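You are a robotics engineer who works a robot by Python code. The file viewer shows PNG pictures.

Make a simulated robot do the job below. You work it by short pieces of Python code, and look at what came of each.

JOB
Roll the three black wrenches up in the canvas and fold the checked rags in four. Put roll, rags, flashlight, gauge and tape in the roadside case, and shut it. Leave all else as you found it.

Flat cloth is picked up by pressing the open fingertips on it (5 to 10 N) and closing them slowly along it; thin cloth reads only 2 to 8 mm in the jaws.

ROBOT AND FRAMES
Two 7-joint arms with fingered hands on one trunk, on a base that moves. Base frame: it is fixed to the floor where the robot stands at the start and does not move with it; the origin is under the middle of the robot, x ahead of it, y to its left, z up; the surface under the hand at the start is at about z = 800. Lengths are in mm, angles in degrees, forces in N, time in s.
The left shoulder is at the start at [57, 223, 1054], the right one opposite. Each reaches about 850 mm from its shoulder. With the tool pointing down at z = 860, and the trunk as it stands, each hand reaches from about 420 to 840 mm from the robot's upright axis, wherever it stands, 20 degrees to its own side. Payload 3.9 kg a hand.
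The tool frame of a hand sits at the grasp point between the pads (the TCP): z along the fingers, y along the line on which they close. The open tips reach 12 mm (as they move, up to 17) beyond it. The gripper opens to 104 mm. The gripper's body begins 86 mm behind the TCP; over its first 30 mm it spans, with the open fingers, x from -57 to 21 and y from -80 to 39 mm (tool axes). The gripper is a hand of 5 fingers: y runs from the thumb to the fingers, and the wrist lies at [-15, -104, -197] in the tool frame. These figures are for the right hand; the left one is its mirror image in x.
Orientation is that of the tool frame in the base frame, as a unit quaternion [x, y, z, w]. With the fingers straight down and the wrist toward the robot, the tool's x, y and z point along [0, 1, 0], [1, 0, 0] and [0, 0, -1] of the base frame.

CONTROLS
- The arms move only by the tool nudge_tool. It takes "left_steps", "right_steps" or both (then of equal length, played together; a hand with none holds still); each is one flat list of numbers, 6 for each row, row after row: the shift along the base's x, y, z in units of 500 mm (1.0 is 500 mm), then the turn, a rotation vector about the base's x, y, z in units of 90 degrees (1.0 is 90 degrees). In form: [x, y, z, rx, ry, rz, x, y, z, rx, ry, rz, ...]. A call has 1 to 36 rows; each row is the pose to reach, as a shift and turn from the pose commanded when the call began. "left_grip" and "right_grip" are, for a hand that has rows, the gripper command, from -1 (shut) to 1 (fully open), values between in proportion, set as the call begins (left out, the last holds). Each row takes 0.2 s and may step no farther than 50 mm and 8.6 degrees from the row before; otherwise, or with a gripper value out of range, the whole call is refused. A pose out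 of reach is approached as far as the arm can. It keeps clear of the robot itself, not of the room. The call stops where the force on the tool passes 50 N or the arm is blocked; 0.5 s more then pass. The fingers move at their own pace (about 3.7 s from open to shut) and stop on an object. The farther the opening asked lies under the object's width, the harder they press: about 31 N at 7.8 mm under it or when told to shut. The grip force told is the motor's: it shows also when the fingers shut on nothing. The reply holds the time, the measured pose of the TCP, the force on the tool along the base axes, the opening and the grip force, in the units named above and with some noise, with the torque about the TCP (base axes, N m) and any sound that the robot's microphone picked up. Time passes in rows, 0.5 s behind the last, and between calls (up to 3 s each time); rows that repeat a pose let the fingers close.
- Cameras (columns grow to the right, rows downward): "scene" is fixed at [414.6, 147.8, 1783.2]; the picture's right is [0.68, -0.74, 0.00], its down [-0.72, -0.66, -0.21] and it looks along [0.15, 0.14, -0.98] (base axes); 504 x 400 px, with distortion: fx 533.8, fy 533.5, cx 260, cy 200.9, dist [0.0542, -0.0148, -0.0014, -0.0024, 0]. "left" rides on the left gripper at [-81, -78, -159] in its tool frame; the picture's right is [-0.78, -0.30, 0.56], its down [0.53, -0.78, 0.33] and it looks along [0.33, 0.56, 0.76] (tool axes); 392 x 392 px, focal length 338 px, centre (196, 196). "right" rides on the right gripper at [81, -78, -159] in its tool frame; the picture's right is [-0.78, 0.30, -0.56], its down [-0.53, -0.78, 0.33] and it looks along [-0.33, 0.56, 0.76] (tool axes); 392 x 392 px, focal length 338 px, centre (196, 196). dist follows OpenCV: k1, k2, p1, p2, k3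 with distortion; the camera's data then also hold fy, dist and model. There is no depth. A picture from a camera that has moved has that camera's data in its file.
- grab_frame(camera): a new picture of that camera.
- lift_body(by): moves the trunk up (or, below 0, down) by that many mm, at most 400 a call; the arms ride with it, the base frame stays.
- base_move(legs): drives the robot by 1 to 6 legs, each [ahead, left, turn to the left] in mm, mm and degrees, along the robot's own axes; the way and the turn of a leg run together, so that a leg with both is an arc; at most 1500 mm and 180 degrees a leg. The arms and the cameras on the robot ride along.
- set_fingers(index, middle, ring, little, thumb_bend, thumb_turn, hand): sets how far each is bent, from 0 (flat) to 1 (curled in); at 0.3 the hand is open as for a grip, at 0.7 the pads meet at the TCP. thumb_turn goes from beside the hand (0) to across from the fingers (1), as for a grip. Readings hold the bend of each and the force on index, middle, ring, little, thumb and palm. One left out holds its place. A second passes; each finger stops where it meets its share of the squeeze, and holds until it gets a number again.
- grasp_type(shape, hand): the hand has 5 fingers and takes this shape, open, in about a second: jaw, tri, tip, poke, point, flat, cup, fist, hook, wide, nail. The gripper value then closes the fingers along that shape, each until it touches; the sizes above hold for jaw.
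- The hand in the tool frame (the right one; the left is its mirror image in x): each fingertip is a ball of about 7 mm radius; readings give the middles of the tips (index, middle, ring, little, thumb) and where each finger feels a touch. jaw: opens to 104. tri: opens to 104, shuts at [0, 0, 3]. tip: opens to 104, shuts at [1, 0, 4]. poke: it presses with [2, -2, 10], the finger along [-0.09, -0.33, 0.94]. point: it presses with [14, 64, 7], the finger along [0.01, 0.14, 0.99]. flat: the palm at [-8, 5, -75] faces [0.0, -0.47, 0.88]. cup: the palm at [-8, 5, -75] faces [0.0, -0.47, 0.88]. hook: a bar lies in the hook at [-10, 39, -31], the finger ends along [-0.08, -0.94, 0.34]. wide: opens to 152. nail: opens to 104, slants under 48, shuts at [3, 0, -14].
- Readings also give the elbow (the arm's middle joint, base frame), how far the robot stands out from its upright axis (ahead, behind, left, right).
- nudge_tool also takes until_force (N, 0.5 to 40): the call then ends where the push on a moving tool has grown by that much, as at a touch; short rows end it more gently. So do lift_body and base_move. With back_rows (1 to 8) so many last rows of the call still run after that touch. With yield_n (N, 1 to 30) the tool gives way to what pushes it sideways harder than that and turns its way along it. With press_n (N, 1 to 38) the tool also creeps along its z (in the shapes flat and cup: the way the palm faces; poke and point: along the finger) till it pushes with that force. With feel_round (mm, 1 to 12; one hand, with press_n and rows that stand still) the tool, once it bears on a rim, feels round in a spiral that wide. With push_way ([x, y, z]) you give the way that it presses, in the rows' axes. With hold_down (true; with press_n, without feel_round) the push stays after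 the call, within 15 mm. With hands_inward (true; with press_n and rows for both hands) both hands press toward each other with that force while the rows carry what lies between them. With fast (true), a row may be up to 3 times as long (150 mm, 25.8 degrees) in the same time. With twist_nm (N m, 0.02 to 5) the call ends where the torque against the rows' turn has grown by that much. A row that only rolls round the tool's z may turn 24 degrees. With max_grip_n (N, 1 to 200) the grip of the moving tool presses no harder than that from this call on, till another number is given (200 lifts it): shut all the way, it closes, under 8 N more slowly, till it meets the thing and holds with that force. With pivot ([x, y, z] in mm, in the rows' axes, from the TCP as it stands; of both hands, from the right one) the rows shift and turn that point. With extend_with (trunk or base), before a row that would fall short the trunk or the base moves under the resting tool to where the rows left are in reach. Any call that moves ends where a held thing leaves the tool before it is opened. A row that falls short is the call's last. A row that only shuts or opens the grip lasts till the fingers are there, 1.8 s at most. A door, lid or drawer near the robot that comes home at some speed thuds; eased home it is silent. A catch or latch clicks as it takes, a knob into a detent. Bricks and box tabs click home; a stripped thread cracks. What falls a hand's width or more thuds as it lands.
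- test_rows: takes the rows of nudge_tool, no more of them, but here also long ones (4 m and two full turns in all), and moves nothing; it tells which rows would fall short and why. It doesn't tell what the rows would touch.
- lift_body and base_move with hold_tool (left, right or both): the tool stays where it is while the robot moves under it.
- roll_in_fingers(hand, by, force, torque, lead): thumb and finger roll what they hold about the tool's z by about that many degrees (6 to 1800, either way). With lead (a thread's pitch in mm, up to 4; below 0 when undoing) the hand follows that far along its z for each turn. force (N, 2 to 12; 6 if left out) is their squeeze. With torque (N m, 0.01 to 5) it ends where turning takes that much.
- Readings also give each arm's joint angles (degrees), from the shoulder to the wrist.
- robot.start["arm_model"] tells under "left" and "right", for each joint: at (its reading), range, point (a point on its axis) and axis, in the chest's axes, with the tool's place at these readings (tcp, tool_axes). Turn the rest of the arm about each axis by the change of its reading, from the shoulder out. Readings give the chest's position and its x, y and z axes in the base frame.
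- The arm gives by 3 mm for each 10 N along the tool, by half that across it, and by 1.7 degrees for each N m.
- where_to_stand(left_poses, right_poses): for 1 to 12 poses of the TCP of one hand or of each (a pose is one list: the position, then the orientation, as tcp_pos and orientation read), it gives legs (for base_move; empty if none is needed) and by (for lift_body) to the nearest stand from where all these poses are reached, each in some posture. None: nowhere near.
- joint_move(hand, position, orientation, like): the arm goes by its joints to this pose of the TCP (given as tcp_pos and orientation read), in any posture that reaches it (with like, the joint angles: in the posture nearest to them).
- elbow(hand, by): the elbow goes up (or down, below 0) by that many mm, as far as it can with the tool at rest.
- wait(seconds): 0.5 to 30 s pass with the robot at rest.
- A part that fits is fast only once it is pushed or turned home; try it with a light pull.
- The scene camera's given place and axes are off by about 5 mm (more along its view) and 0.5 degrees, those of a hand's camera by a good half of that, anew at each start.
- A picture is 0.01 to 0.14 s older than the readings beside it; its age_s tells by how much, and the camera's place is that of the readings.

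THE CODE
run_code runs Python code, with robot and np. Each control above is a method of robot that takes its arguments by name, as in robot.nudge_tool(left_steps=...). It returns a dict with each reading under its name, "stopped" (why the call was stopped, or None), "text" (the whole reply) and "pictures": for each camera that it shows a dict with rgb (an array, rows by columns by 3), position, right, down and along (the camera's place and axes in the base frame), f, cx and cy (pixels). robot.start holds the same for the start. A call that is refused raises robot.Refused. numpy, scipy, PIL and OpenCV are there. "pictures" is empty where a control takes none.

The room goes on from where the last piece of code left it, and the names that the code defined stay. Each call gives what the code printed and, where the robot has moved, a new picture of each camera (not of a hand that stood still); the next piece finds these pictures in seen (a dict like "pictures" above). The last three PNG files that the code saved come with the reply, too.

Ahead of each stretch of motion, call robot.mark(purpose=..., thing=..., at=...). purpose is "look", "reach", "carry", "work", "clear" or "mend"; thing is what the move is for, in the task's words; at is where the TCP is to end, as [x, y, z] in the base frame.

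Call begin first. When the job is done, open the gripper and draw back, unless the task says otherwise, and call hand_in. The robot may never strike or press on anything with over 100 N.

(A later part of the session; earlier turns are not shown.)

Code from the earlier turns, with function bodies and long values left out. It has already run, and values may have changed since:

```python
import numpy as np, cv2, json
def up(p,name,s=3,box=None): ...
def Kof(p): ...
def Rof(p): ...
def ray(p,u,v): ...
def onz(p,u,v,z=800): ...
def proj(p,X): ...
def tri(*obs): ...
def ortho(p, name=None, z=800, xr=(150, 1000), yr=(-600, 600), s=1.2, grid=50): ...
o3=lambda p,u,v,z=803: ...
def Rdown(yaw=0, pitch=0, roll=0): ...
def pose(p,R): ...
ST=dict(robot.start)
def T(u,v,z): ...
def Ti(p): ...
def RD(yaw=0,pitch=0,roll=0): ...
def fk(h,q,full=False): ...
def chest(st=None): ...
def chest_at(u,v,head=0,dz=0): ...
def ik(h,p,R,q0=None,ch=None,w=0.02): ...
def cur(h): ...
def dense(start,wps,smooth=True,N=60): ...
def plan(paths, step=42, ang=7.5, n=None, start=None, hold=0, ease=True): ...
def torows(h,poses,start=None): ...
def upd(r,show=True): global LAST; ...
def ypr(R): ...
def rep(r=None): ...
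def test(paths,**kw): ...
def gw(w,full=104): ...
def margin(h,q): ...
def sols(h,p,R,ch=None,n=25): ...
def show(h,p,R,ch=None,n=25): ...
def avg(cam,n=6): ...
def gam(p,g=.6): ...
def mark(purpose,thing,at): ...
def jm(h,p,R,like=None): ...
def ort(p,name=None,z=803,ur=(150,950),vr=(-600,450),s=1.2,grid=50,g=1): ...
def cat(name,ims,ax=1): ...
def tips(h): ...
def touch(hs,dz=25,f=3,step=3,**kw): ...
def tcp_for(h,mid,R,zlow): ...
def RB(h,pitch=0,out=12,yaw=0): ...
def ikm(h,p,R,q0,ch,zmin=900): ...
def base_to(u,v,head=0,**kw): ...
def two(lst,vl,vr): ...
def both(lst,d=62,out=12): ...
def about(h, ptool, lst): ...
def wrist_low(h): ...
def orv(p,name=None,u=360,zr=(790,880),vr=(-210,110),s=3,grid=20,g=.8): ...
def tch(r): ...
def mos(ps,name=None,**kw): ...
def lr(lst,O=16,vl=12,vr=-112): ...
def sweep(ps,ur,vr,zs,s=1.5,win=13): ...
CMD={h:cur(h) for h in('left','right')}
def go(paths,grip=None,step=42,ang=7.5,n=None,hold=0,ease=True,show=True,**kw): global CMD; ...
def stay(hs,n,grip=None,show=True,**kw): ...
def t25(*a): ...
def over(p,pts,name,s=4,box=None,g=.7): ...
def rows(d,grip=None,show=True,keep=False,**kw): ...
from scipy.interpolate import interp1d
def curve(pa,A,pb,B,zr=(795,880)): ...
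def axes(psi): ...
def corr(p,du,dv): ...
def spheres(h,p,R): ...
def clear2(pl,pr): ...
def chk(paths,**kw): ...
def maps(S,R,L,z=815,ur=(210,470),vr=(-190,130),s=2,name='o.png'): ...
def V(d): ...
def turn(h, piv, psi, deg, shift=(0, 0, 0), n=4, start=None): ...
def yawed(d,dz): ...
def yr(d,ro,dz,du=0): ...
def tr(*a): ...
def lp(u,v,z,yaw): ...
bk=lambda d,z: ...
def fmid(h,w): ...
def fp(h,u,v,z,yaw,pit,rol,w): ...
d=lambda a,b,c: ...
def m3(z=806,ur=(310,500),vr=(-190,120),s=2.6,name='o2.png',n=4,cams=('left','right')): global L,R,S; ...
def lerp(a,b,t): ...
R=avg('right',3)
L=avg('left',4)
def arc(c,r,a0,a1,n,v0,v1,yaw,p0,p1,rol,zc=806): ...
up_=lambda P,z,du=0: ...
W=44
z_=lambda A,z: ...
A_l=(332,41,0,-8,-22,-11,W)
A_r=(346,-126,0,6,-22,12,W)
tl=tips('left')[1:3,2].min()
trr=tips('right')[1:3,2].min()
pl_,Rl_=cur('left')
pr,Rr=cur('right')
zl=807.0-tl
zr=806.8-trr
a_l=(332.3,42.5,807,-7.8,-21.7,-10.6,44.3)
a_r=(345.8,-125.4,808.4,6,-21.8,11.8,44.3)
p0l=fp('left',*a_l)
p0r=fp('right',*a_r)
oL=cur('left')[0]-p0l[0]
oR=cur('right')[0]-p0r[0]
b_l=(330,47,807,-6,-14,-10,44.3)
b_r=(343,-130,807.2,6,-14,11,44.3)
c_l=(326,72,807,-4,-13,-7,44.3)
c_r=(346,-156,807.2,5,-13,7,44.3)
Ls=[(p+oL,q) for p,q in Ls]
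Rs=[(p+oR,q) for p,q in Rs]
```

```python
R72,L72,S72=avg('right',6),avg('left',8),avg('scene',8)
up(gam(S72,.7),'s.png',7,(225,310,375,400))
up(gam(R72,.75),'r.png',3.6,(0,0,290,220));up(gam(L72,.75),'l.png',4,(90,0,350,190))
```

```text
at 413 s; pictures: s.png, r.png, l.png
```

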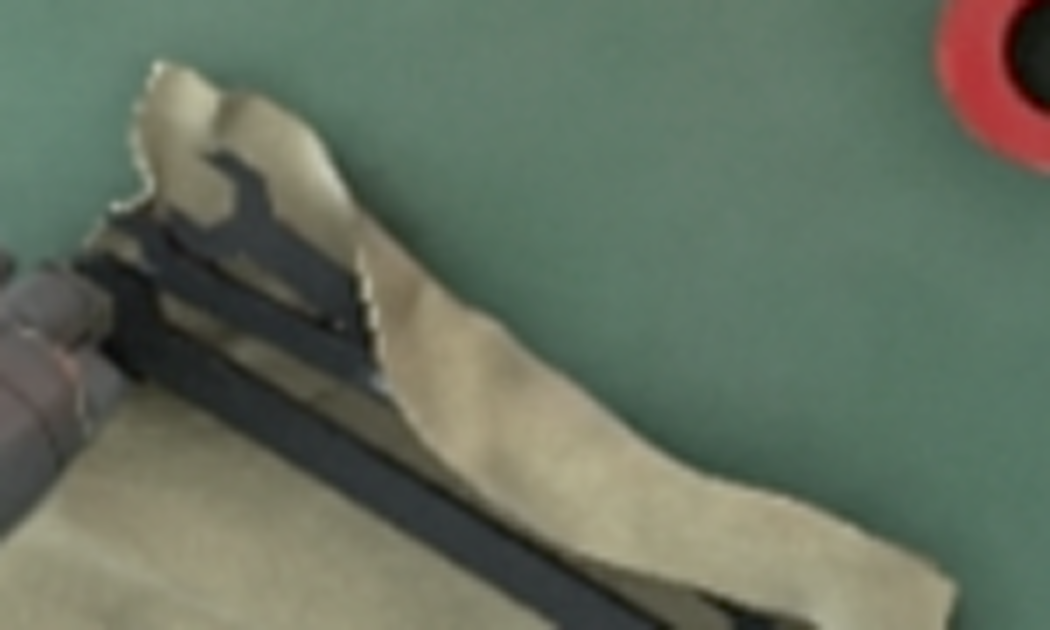

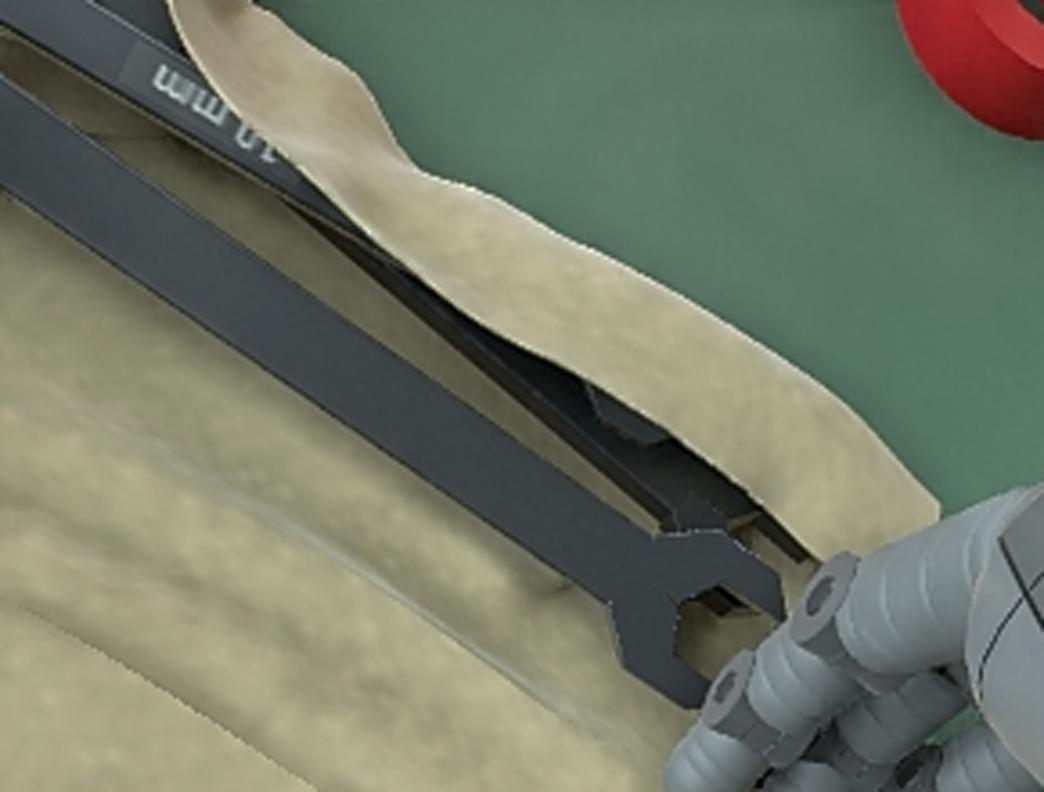

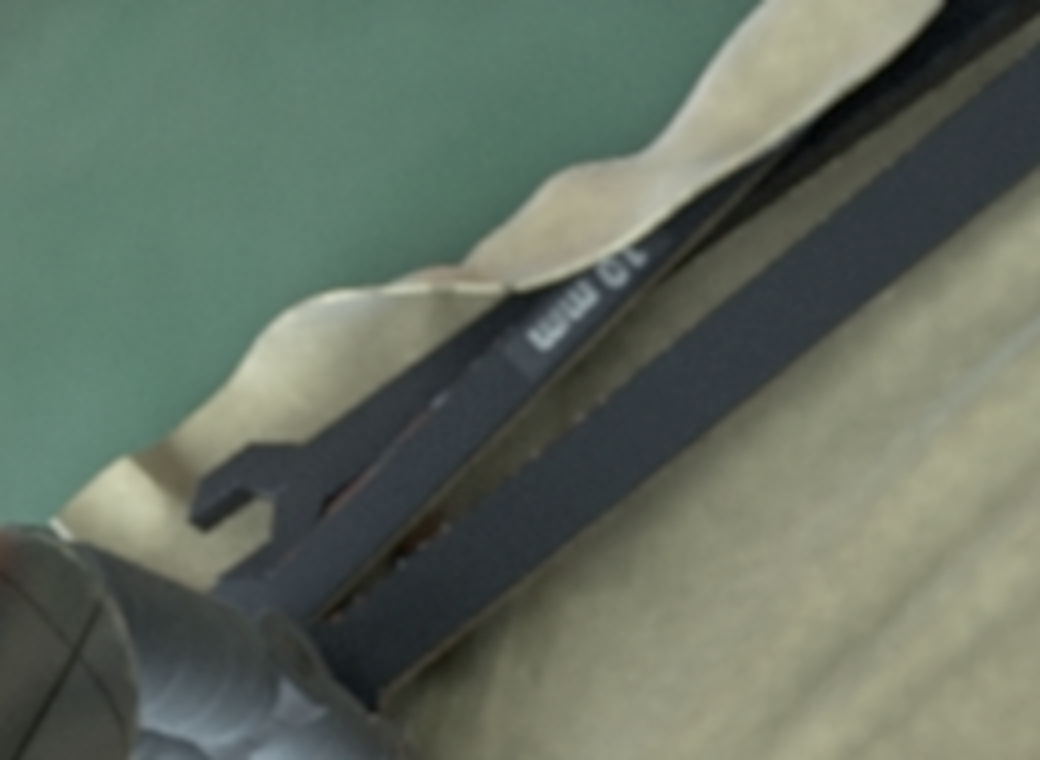

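```python
def crv(pa,A,pb,B,zr=(795,880)):
    B=np.array(B,float);Bd=interp1d(np.arange(len(B)),B,axis=0)(np.linspace(0,len(B)-1,200))
    for q in A:
        res=[tr((pa,*q),(pb,*l)) for l in Bd]
        k=int(np.argmin([r[1][0]+(0 if zr[0]<r[0][2]<zr[1] else 50) for r in res]));print(res[k],k)
sc=lambda P,s,o:[(o[0]+x/s-.5+.5/s,o[1]+y/s-.5+.5/s) for x,y in P]
Sc=corr(S72,5,-8)
ES=sc([(160,62),(215,90),(250,95),(310,130),(345,190),(365,250),(372,320),(390,390),(440,455),(500,510),(580,560),(660,590),(740,600),(810,618)],7,(225,310))
EL=sc([(52,520),(130,458),(160,443),(230,380),(300,300),(380,290),(450,288),(520,292),(580,268),(640,232),(700,190),(780,140),(860,85),(940,10)],4,(90,0))
ER=sc([(170,0),(190,60),(240,120),(300,170),(360,225),(440,295),(520,345),(600,385),(680,440),(750,492),(810,560)],3.6,(0,0))
crv(L72,EL,Sc,ES);print()
crv(R72,ER,Sc,ES);print()
print('w2 far jaw tip',tr((L72,*sc([(192,515)],4,(90,0))[0]),(Sc,*sc([(203,155)],7,(225,310))[0])))
print('corner',tr((L72,*EL[0]),(Sc,*ES[0])))
print('fold right end',tr((R72,*sc([(938,503)],3.6,(0,0))[0]),(Sc,*sc([(957,583)],7,(225,310))[0])))
```

```text
(array([419.2,  78.8, 815.2]), [1.8, 1.8]) 0
(array([421.4,  62.9, 811.7]), [0.1, 0.1]) 14
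(array([423.2,  57.6, 807.7]), [0.0, 0.0]) 23
(array([425.7,  40.5, 806.1]), [0.0, 0.0]) 42
(array([418. ,  20.6, 819.1]), [0.0, 0.0]) 62
(array([407.7,   8.6, 820.5]), [0.1, 0.1]) 78
(array([395.8,  -0.6, 824.5]), [0.1, 0.1]) 92
(array([388.2,  -8.8, 822.8]), [0.2, 0.2]) 102
(array([382.8, -17.5, 825.3]), [0.0, 0.0]) 111
(array([379.6, -26.9, 827.5]), [0.0, 0.0]) 119
(array([377.5, -36.5, 829.6]), [0.1, 0.1]) 127
(array([375.5, -48.8, 829.9]), [0.1, 0.1]) 137
(array([375.6, -61.9, 828.4]), [0.0, 0.0]) 146
(array([376.8, -75.8, 828.9]), [0.1, 0.1]) 156

(array([410.7,  12.1, 795.1]), [0.6, 0.6]) 72
(array([391.5,  -5.6, 813.2]), [0.0, 0.0]) 97
(array([381.1, -22.3, 825. ]), [0.1, 0.1]) 115
(array([377.6, -35.1, 829.9]), [0.1, 0.1]) 126
(array([376.1, -46.4, 830.4]), [0.2, 0.2]) 135
(array([375.7, -61.7, 829.5]), [0.0, 0.0]) 146
(array([376.9, -75.7, 830.4]), [0.0, 0.0]) 156
(array([379.9, -88.8, 830.7]), [0.2, 0.2]) 166
(array([ 385.9, -104.8,  823.4]), [0.2, 0.2]) 179
(array([ 391.2, -120.6,  815.9]), [0.1, 0.1]) 192
(array([ 393.1, -134.2,  806.8]), [4.0, 4.0]) 199

w2 far jaw tip (array([405.8,  57.3, 808.5]), [1.7, 1.7])
corner (array([419.2,  78.8, 815.2]), [1.8, 1.8])
fold right end (array([ 420. , -154.7,  810. ]), [1.1, 1.1])
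at 413 s; pictures: none, as the robot has not moved
```

```python
pl_,Rl_=cur('left');pr,Rr=cur('right')
gL=(T(376,52,846),RD(0,0,-8));gR=(T(385,-124,846),RD(2,0,8))
paths={'left':[(pl_+d(-2,0,24),Rl_),(T(335,57,856),RD(-2,-6,-8)),gL],'right':[(pr+d(-2,0,24),Rr),(T(350,-138,856),RD(3,-6,8)),gR]}
chk(paths,step=25)
mark('mend','wrenches',gR[0])
r=go(paths,grip={'left':gw(76),'right':gw(80)},step=25)
print(tips('left').round(1).tolist(),tips('right').round(1).tolist())
m3(z=811,cams=('scene','left','right'),s=2.4,ur=(320,450),n=4)
up(gam(R,.7),'r.png',2.5);up(gam(L,.7),'l.png',2.5)
```

```text
cam/body clearance [(51, 181), (48, 179), (40, 172), (28, 165), (16, 156), (11, 153)]
6 rows: every row is in reach
t 414.9 stopped: None
  L uvz [374.6  54.1 843.5] ypr [ 0.2 -0.6 -7.7] F [-0.4, 0.6, 0.0] w 74.3 g 0.1 ff [0.1, 0.0, 0.0, 0.0, 0.0, 0.1]
  R uvz [ 385.9 -123.4  844.9] ypr [ 1.7 -0.1  7.8] F [-0.1, -0.2, -0.1] w 79.8 g 0.0 ff [0.0, 0.0, 0.1, 0.1, 0.0, 0.1]
   ["left joints allow a turn about the tool's z of: [30.0, -140.0]", "right joints allow a turn about the tool's z of: [140.0, -210.0]"]
[[419.5, 47.5, 839.2], [419.8, 64.5, 837.4], [420.3, 80.6, 840.2], [422.3, 97.4, 851.4], [329.2, 53.7, 840.8]] [[432.6, -116.1, 841.1], [433.2, -132.4, 838.9], [433.9, -149.5, 840.8], [434.3, -164.7, 853.2], [338.3, -124.7, 841.5]]
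at 415 s; pictures: scene, right, left, o2.png, r.png, l.png
```

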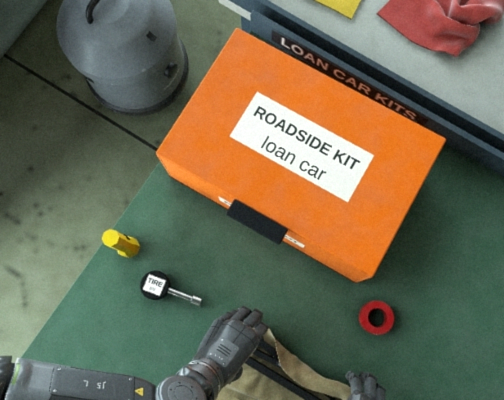

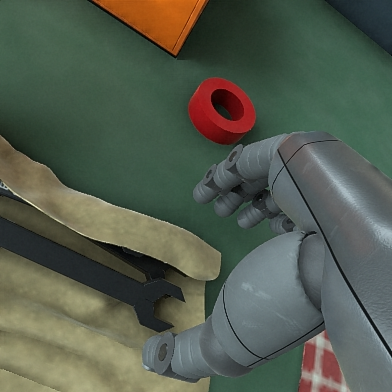

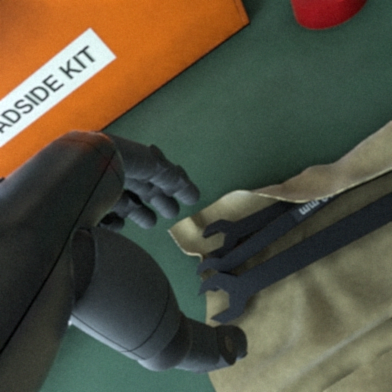

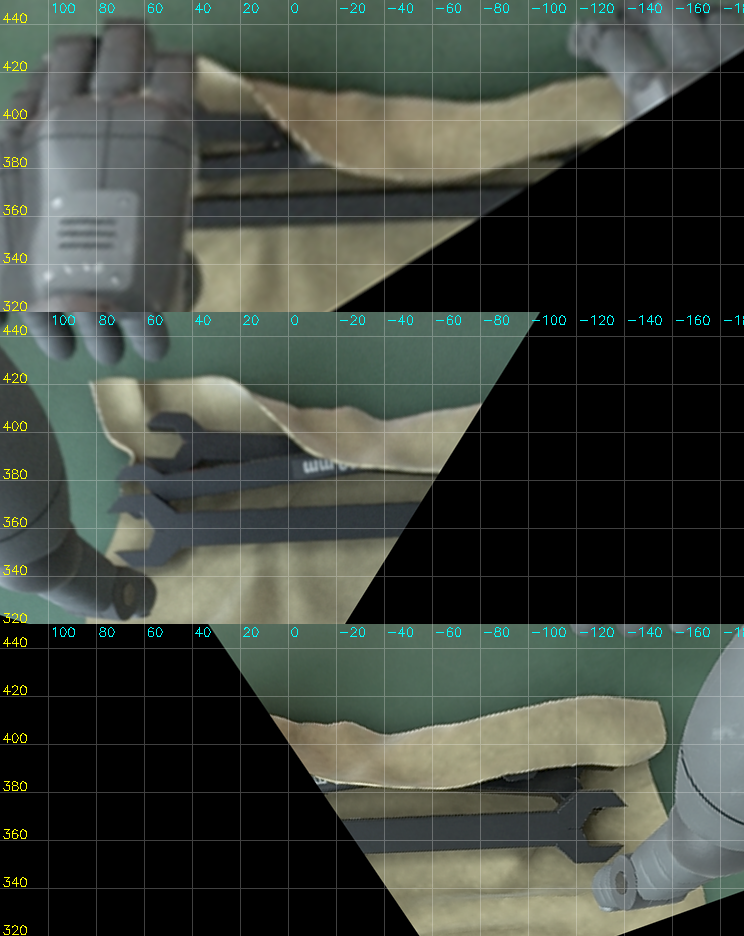

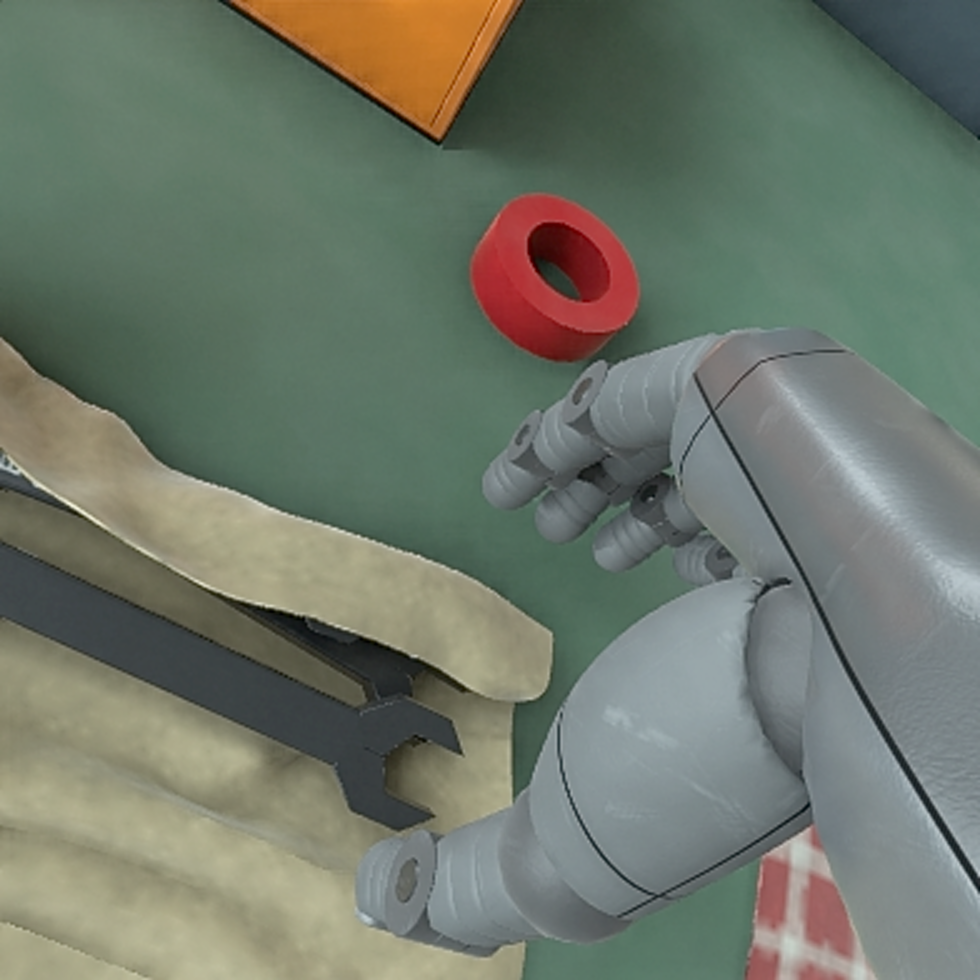

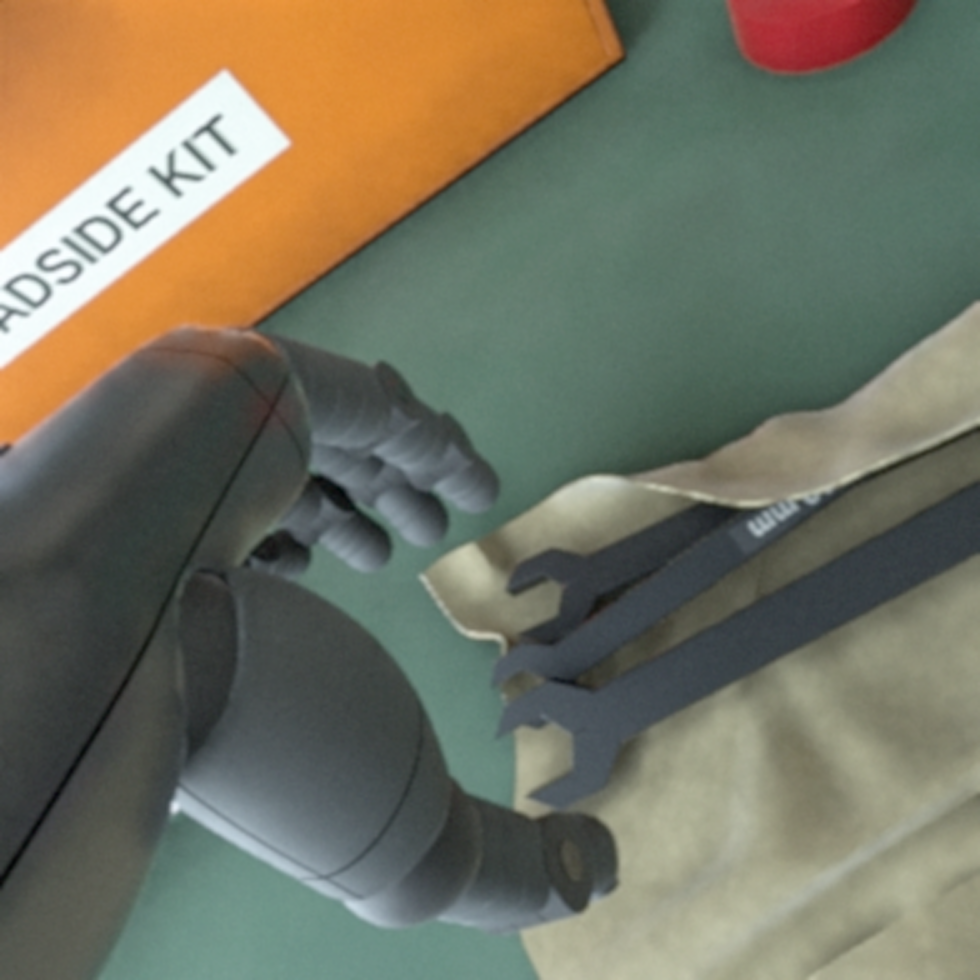

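```python
pl_,Rl_=cur('left');pr,Rr=cur('right')
aL=(T(376,53,816),RD(0,-0.5,-7.7));aR=(T(385,-123,815.5),RD(1.7,0,7.8))
r=go({'left':[aL],'right':[aR]},step=12,show=False)
print(tips('left').round(1).tolist(),tips('right').round(1).tolist(),ST['left_ft_force'],ST['right_ft_force'])
r=stay(['left','right'],8,{'left':gw(35),'right':gw(37)},max_grip_n=8)
print(tips('left').round(1).tolist(),tips('right').round(1).tolist())
m3(z=813,cams=('scene','left','right'),s=2.4,ur=(320,450),n=4)
up(gam(R,.7),'r.png',2.5);up(gam(L,.7),'l.png',2.5)
```

```text
[[420.5, 46.1, 811.0], [420.8, 63.1, 809.1], [421.3, 79.2, 811.8], [423.2, 96.1, 822.9], [330.1, 52.3, 812.4]] [[430.7, -116.1, 811.8], [431.4, -132.5, 809.6], [432.1, -149.6, 811.5], [432.5, -164.8, 823.9], [336.4, -124.8, 812.2]] [-0.4, 1.0, -0.3] [-0.1, -0.1, 0.0]
t 419.6 stopped: None
  L uvz [376.   52.5 816.8] ypr [ 0.2 -0.3 -8.1] F [0.4, 1.0, 3.9] w 33.6 g 0.1 ff [4.2, 0.0, 0.1, 0.0, 0.4, 0.0]
  R uvz [ 384.5 -124.1  816.2] ypr [ 1.7 -0.1  7.8] F [0.6, -0.3, 2.0] w 26.5 g 0.8 ff [0.1, 0.1, 0.0, 0.0, 1.3, 0.1]
   ["left joints allow a turn about the tool's z of: [30.0, -140.0]", "right joints allow a turn about the tool's z of: [120.0, -210.0]"]
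[[401.4, 46.5, 812.5], [401.1, 63.1, 810.4], [400.2, 80.1, 813.6], [403.0, 97.2, 823.2], [348.1, 51.6, 813.9]] [[403.8, -116.5, 812.8], [406.1, -133.4, 810.9], [399.7, -150.6, 811.6], [402.4, -167.7, 821.8], [359.9, -124.4, 812.8]]
at 421 s; pictures: scene, right, left, o2.png, r.png, l.png
```

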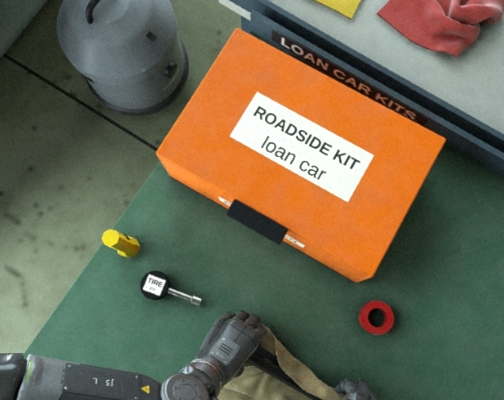

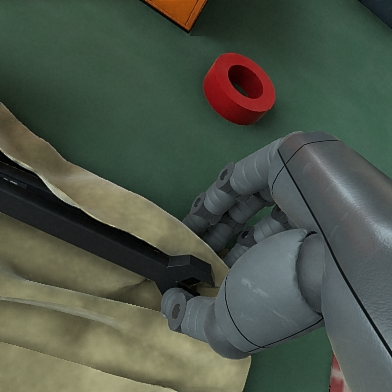

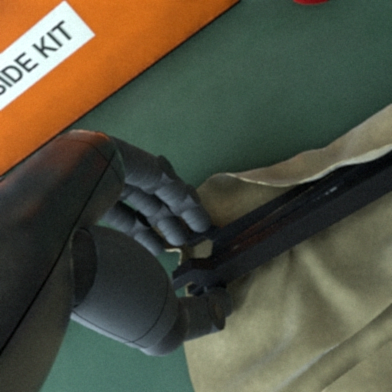

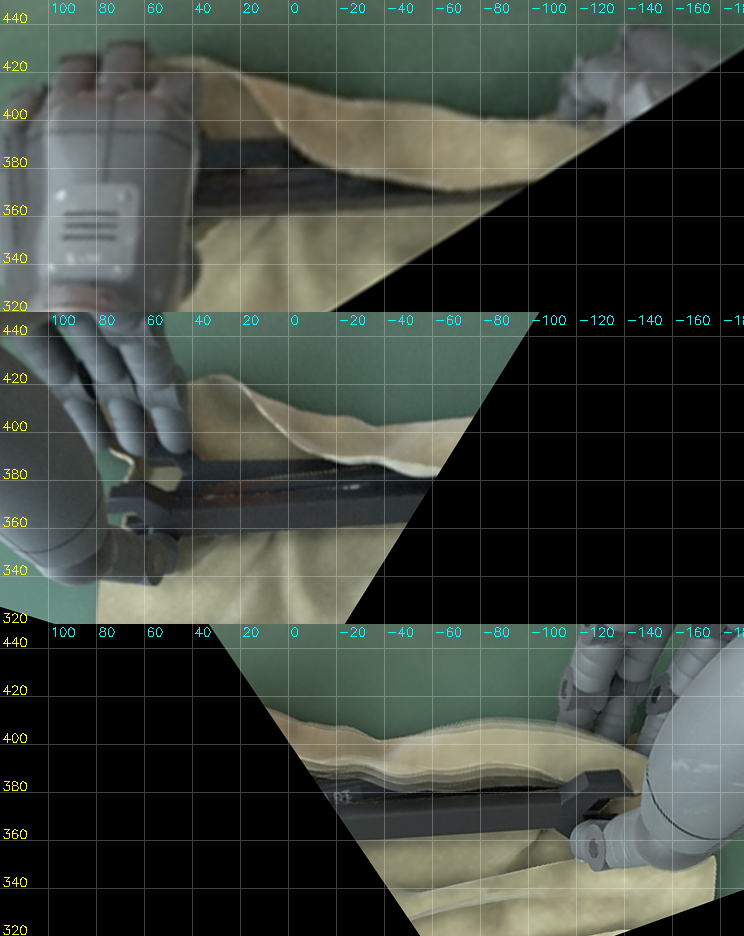

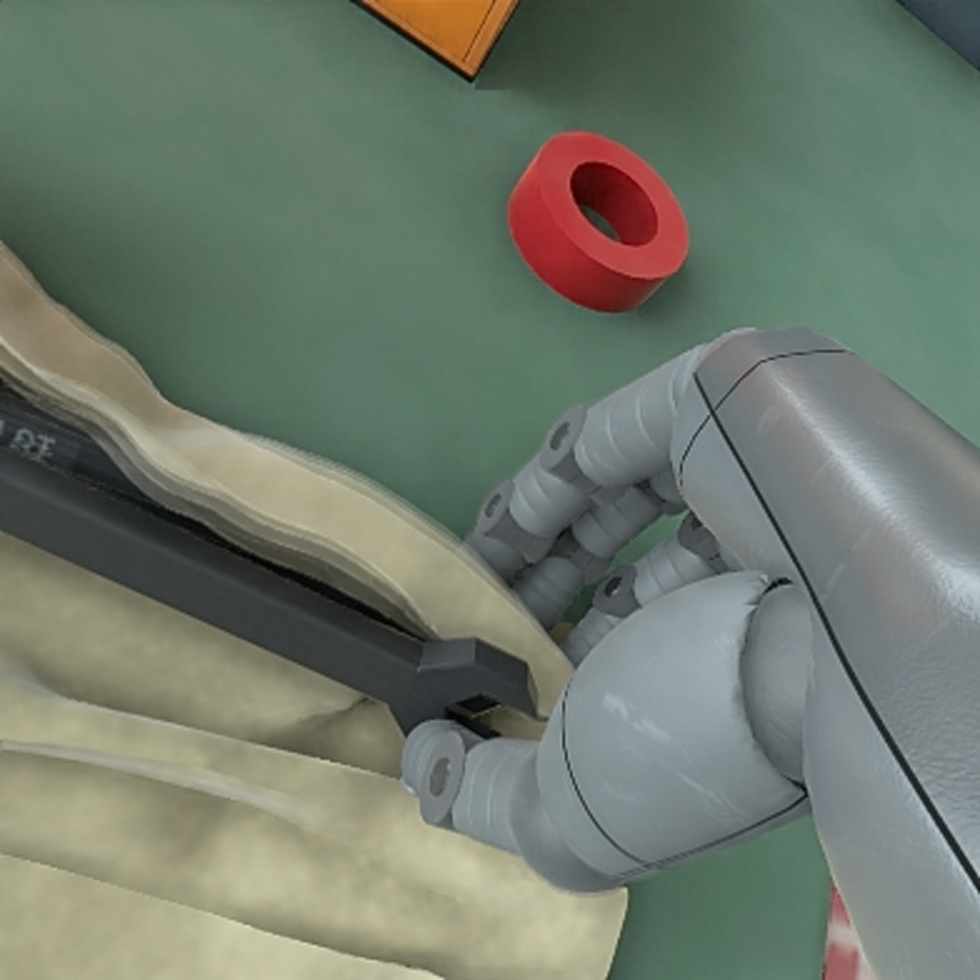

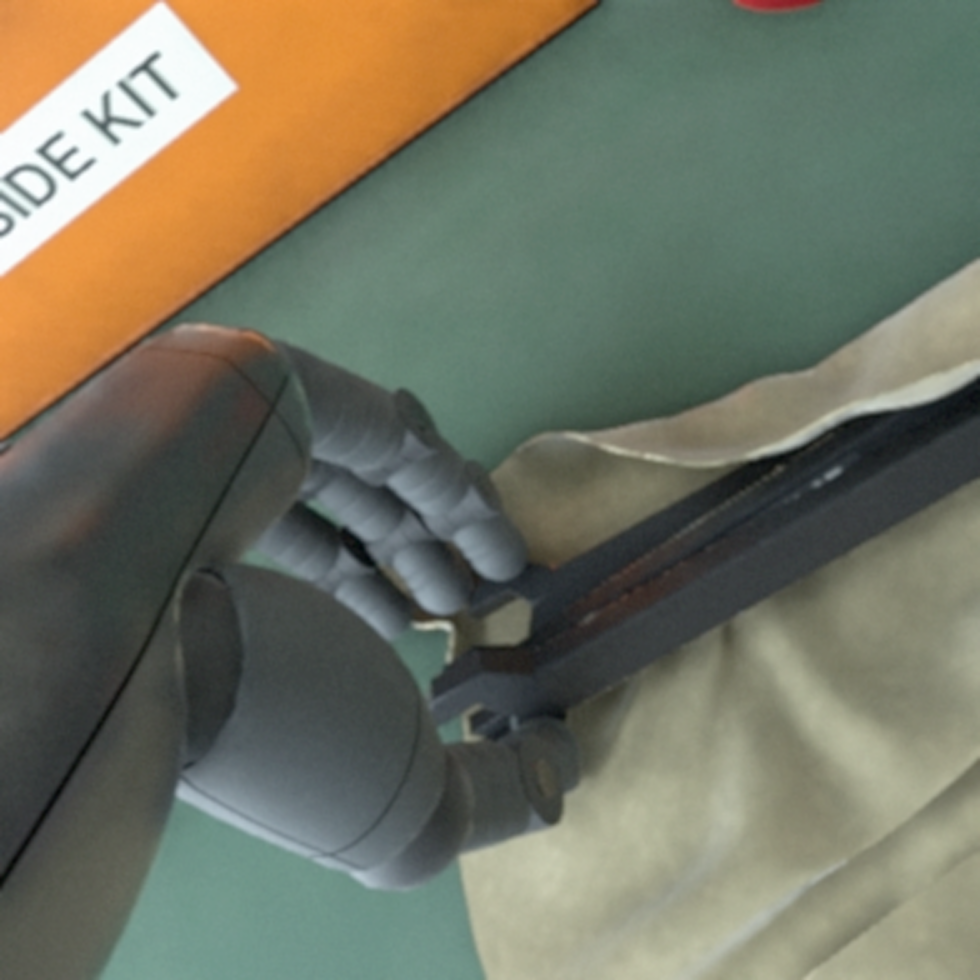

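```python
pl_,Rl_=cur('left');pr,Rr=cur('right')
r=rows({'left':[(pl_+d(0,0,z),Rl_) for z in (1,3,6,12)],'right':[(pr+d(0,0,z),Rr) for z in (1,3,6,12)]},grip={'left':gw(50),'right':gw(50)},max_grip_n=200,show=False)
paths={'left':[(pl_+d(0,2,45),Rl_),(T(300,62,880),RD(-3,-10,-7))],'right':[(pr+d(0,-2,45),Rr),(T(312,-146,880),RD(3,-10,7))]}
mark('mend','canvas',paths['right'][-1][0])
r=go(paths,step=28)
m3(z=806,cams=('scene','left','right'),s=2,ur=(210,440),n=4)
up(gam(R,.7),'r.png',2.5);up(gam(L,.7),'l.png',2.5)
```

```text
t 423.5 stopped: None
  L uvz [300.3  61.8 880.8] ypr [-2.7 -9.8 -6.6] F [-0.3, 0.8, 0.0] w 50.4 g 0.1 ff [0.1, 0.1, 0.1, 0.0, 0.0, 0.1]
  R uvz [ 312.3 -146.5  879.7] ypr [  3.1 -10.1   7.3] F [0.0, -0.2, 0.0] w 48.5 g 0.1 ff [0.0, 0.0, 0.0, 0.1, 0.1, 0.0]
   ["left joints allow a turn about the tool's z of: [220.0, -140.0]", "right joints allow a turn about the tool's z of: [140.0, -210.0]"]
at 423 s; pictures: scene, right, left, o2.png, r.png, l.png
```

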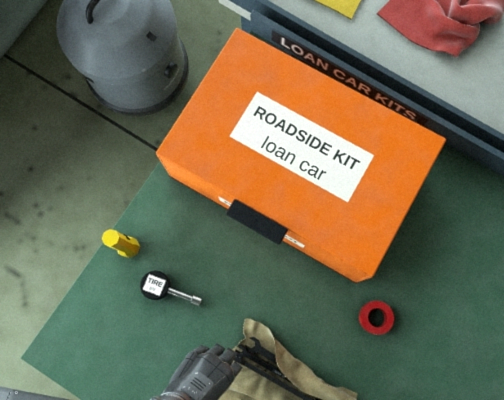

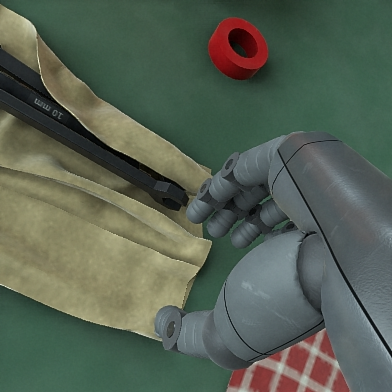

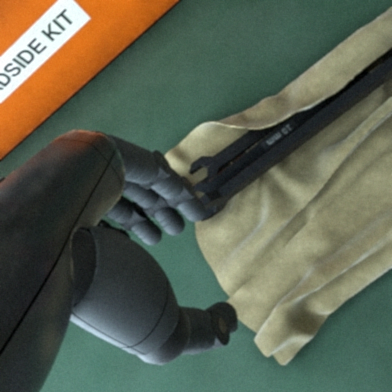

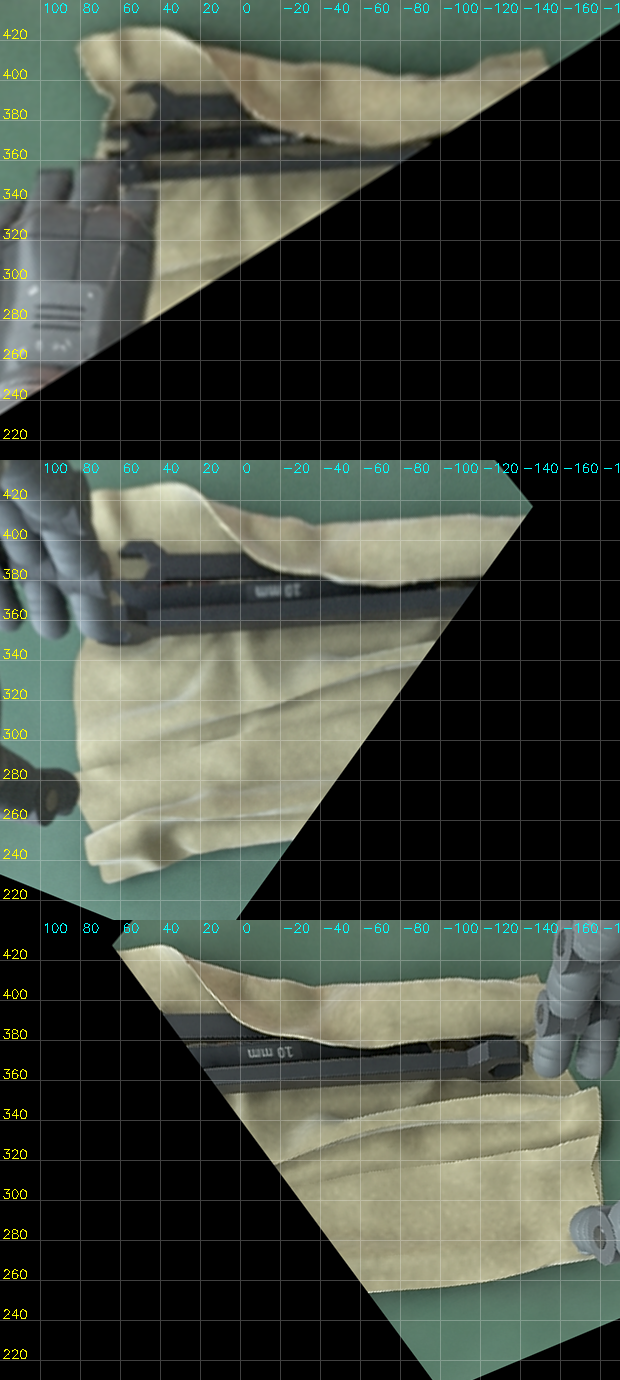

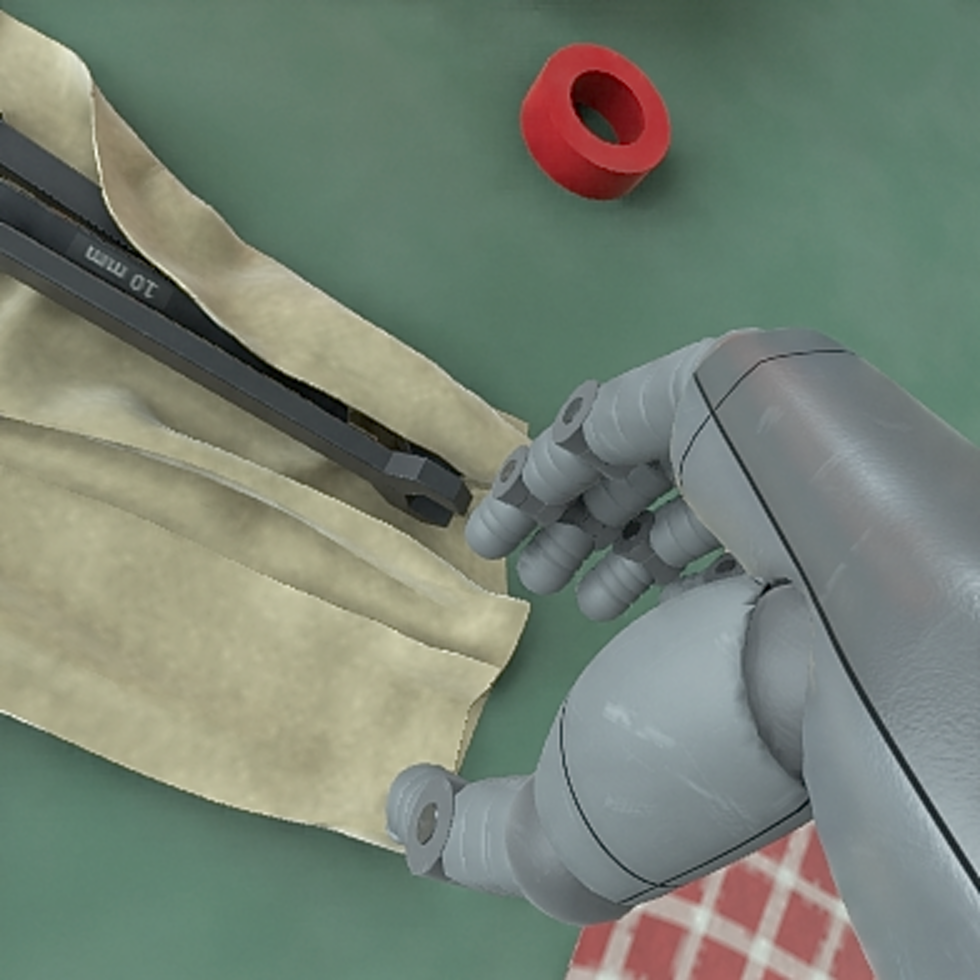

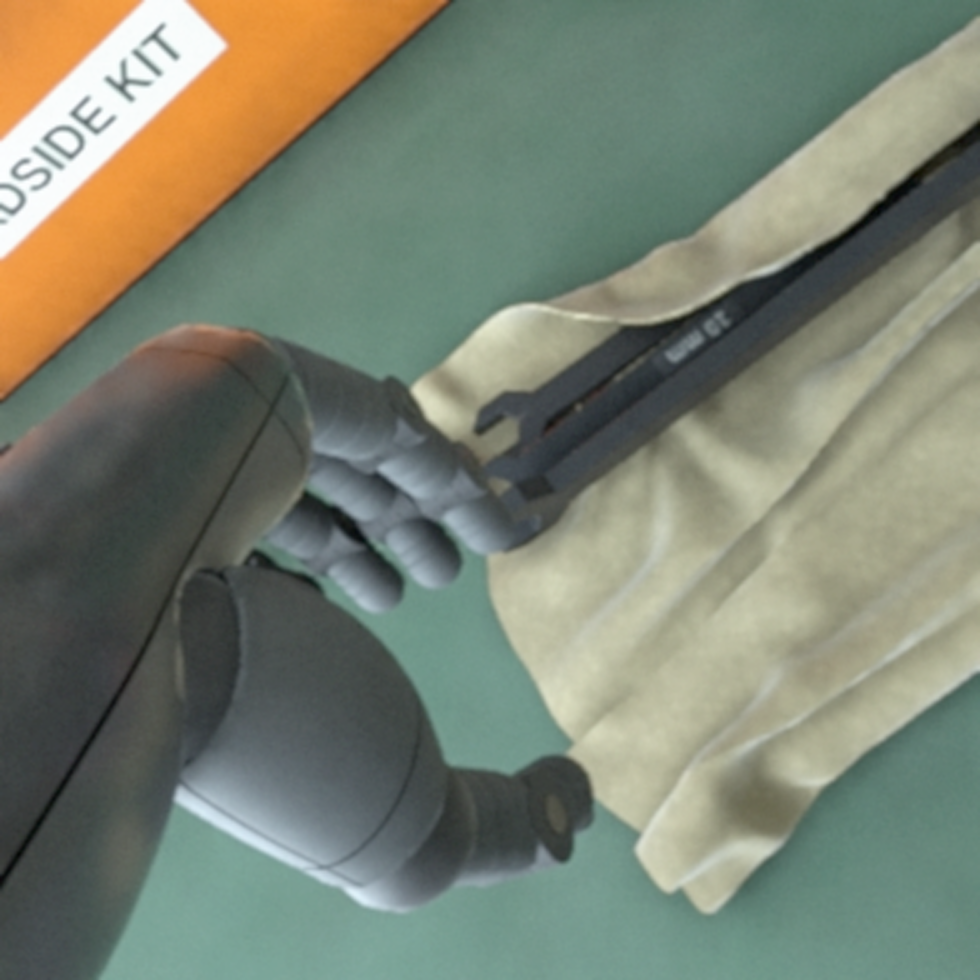

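```python
aL=(T(259,56,822),RD(-3,-1,-5));aR=(T(297,-158,822),RD(5,-1,5))
paths={'left':[(aL[0]+[0,0,22],aL[1]),aL],'right':[(aR[0]+[0,0,22],aR[1]),aR]}
chk(paths,step=24)
mark('reach','canvas',aR[0]-[0,0,9])
r=go(paths,grip={'left':gw(30),'right':gw(30)},step=24)
print(tips('left').round(1).tolist(),tips('right').round(1).tolist())
R=avg('right',3);L=avg('left',4)
up(gam(R,.8),'r.png',2.5);up(gam(L,.8),'l.png',2.5)
```

```text
cam/body clearance [(44, 182), (46, 185), (47, 187), (46, 186), (46, 186)]
5 rows: every row is in reach
t 425.0 stopped: None
  L uvz [258.8  55.9 821.9] ypr [-3.3 -1.  -5.1] F [-0.5, 0.9, -0.1] w 29.2 g 0.1 ff [0.0, 0.0, 0.0, 0.0, 0.1, 0.1]
  R uvz [ 296.6 -157.9  822.1] ypr [ 5.1 -1.1  4.9] F [-0.1, 0.0, 0.0] w 28.3 g 0.0 ff [0.0, 0.0, 0.0, 0.1, 0.0, 0.0]
   ["left joints allow a turn about the tool's z of: [50.0, -90.0]", "right joints allow a turn about the tool's z of: [100.0, -230.0]"]
[[279.4, 48.1, 818.3], [281.4, 65.6, 815.6], [282.5, 81.7, 819.2], [286.1, 98.6, 829.7], [235.7, 57.5, 819.5]] [[317.8, -149.9, 818.6], [318.7, -166.5, 816.5], [320.8, -182.8, 819.8], [324.9, -198.2, 829.6], [273.6, -160.0, 819.6]]
at 425 s; pictures: scene, right, left, r.png, l.png
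```

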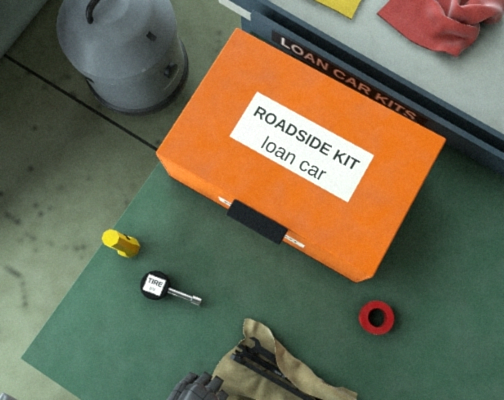

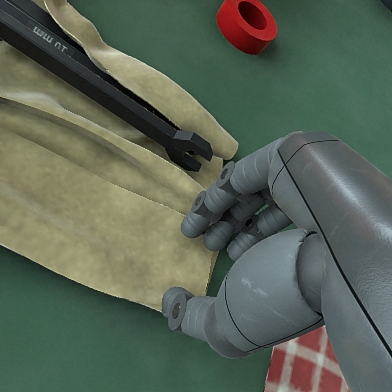

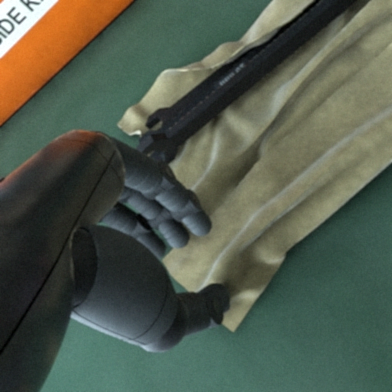

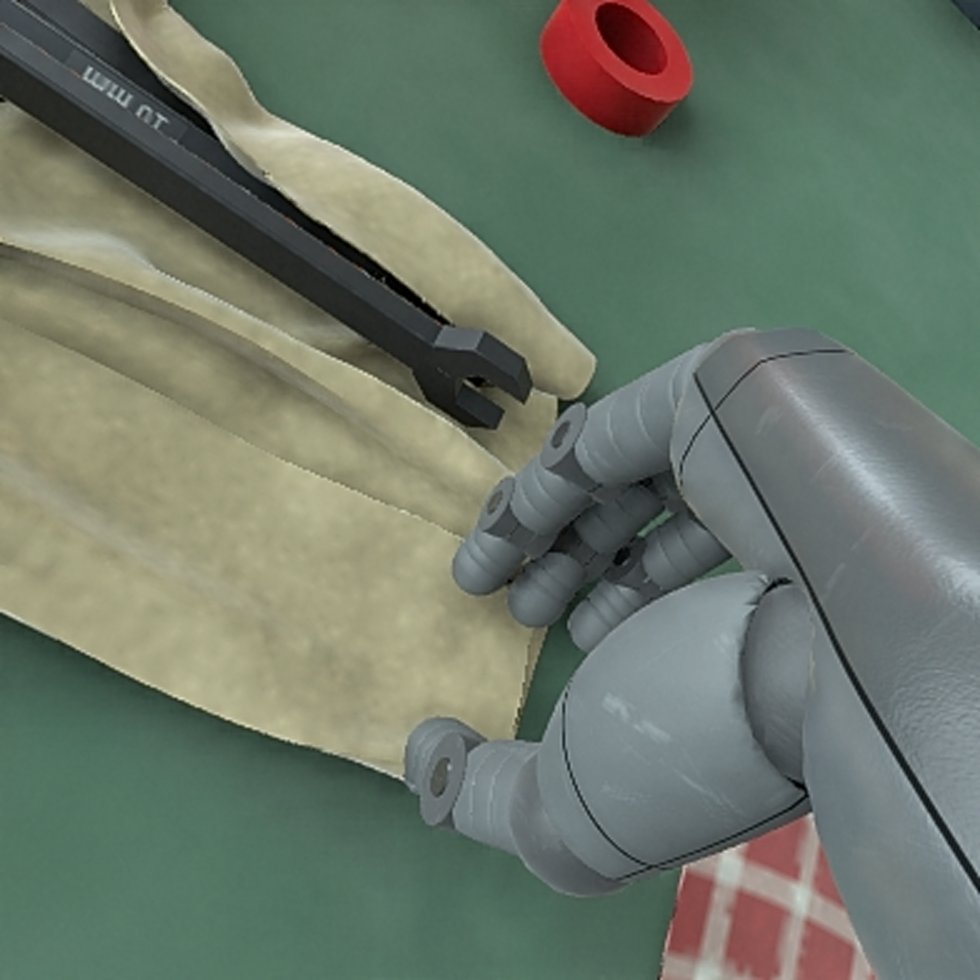

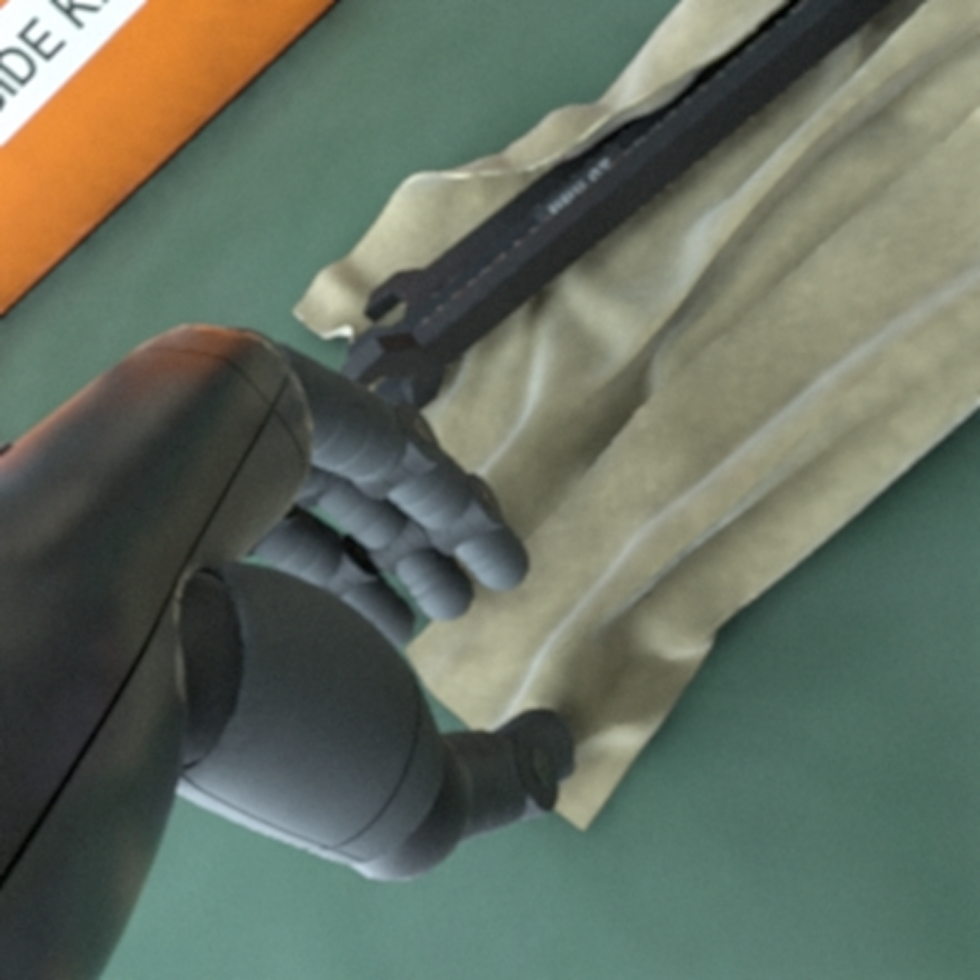

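```python
pl_,Rl_=cur('left');pr,Rr=cur('right')
r=rows({'left':[(pl_+d(0,0,z),Rl_) for z in (-4,-7,-8.5)],'right':[(pr+d(1,0,z),Rr) for z in (-4,-7.5,-9.3)]},show=False)
r=stay(['left','right'],2,None,press_n=7,show=False)
print(tips('left').round(1).tolist(),tips('right').round(1).tolist(),ST['left_ft_force'],ST['right_ft_force'])
r=stay(['left','right'],7,-1,press_n=7,max_grip_n=200)
print(tips('left').round(1).tolist(),tips('right').round(1).tolist())
m3(z=808,cams=('scene','left','right'),s=2,ur=(230,440),n=1)
```

```text
[[282.2, 49.7, 808.8], [280.7, 65.1, 808.8], [283.6, 81.9, 810.4], [287.2, 98.8, 820.9], [236.8, 57.7, 810.3]] [[319.7, -149.1, 809.6], [320.3, -165.2, 809.6], [322.7, -181.9, 810.8], [326.7, -197.3, 820.7], [275.5, -159.1, 810.4]] [0.0, 1.2, 6.4] [1.0, -0.5, 5.8]
t 430.0 stopped: None
  L uvz [259.8  56.  813.4] ypr [-3.3 -0.8 -5.1] F [-0.1, 1.0, 6.4] w 0.0 g 31.4 ff [0.0, 0.0, 0.0, 0.0, 0.0, 0.0]
  R uvz [ 298.2 -156.   812.4] ypr [ 5.1 -1.   5. ] F [-0.8, 0.2, 7.3] w 0.0 g 30.9 ff [0.1, 0.0, 0.0, 0.0, 0.0, 0.0]
   ["left joints allow a turn about the tool's z of: [50.0, -120.0]", "right joints allow a turn about the tool's z of: [100.0, -230.0]"]
[[263.7, 49.2, 809.8], [264.4, 65.9, 808.7], [260.5, 83.2, 810.7], [264.3, 98.9, 821.1], [251.8, 56.4, 810.8]] [[300.2, -149.2, 809.6], [299.2, -168.2, 808.1], [300.2, -182.8, 810.6], [303.2, -199.2, 820.6], [291.1, -157.1, 809.9]]
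at 430 s; pictures: scene, right, left, o2.png
```

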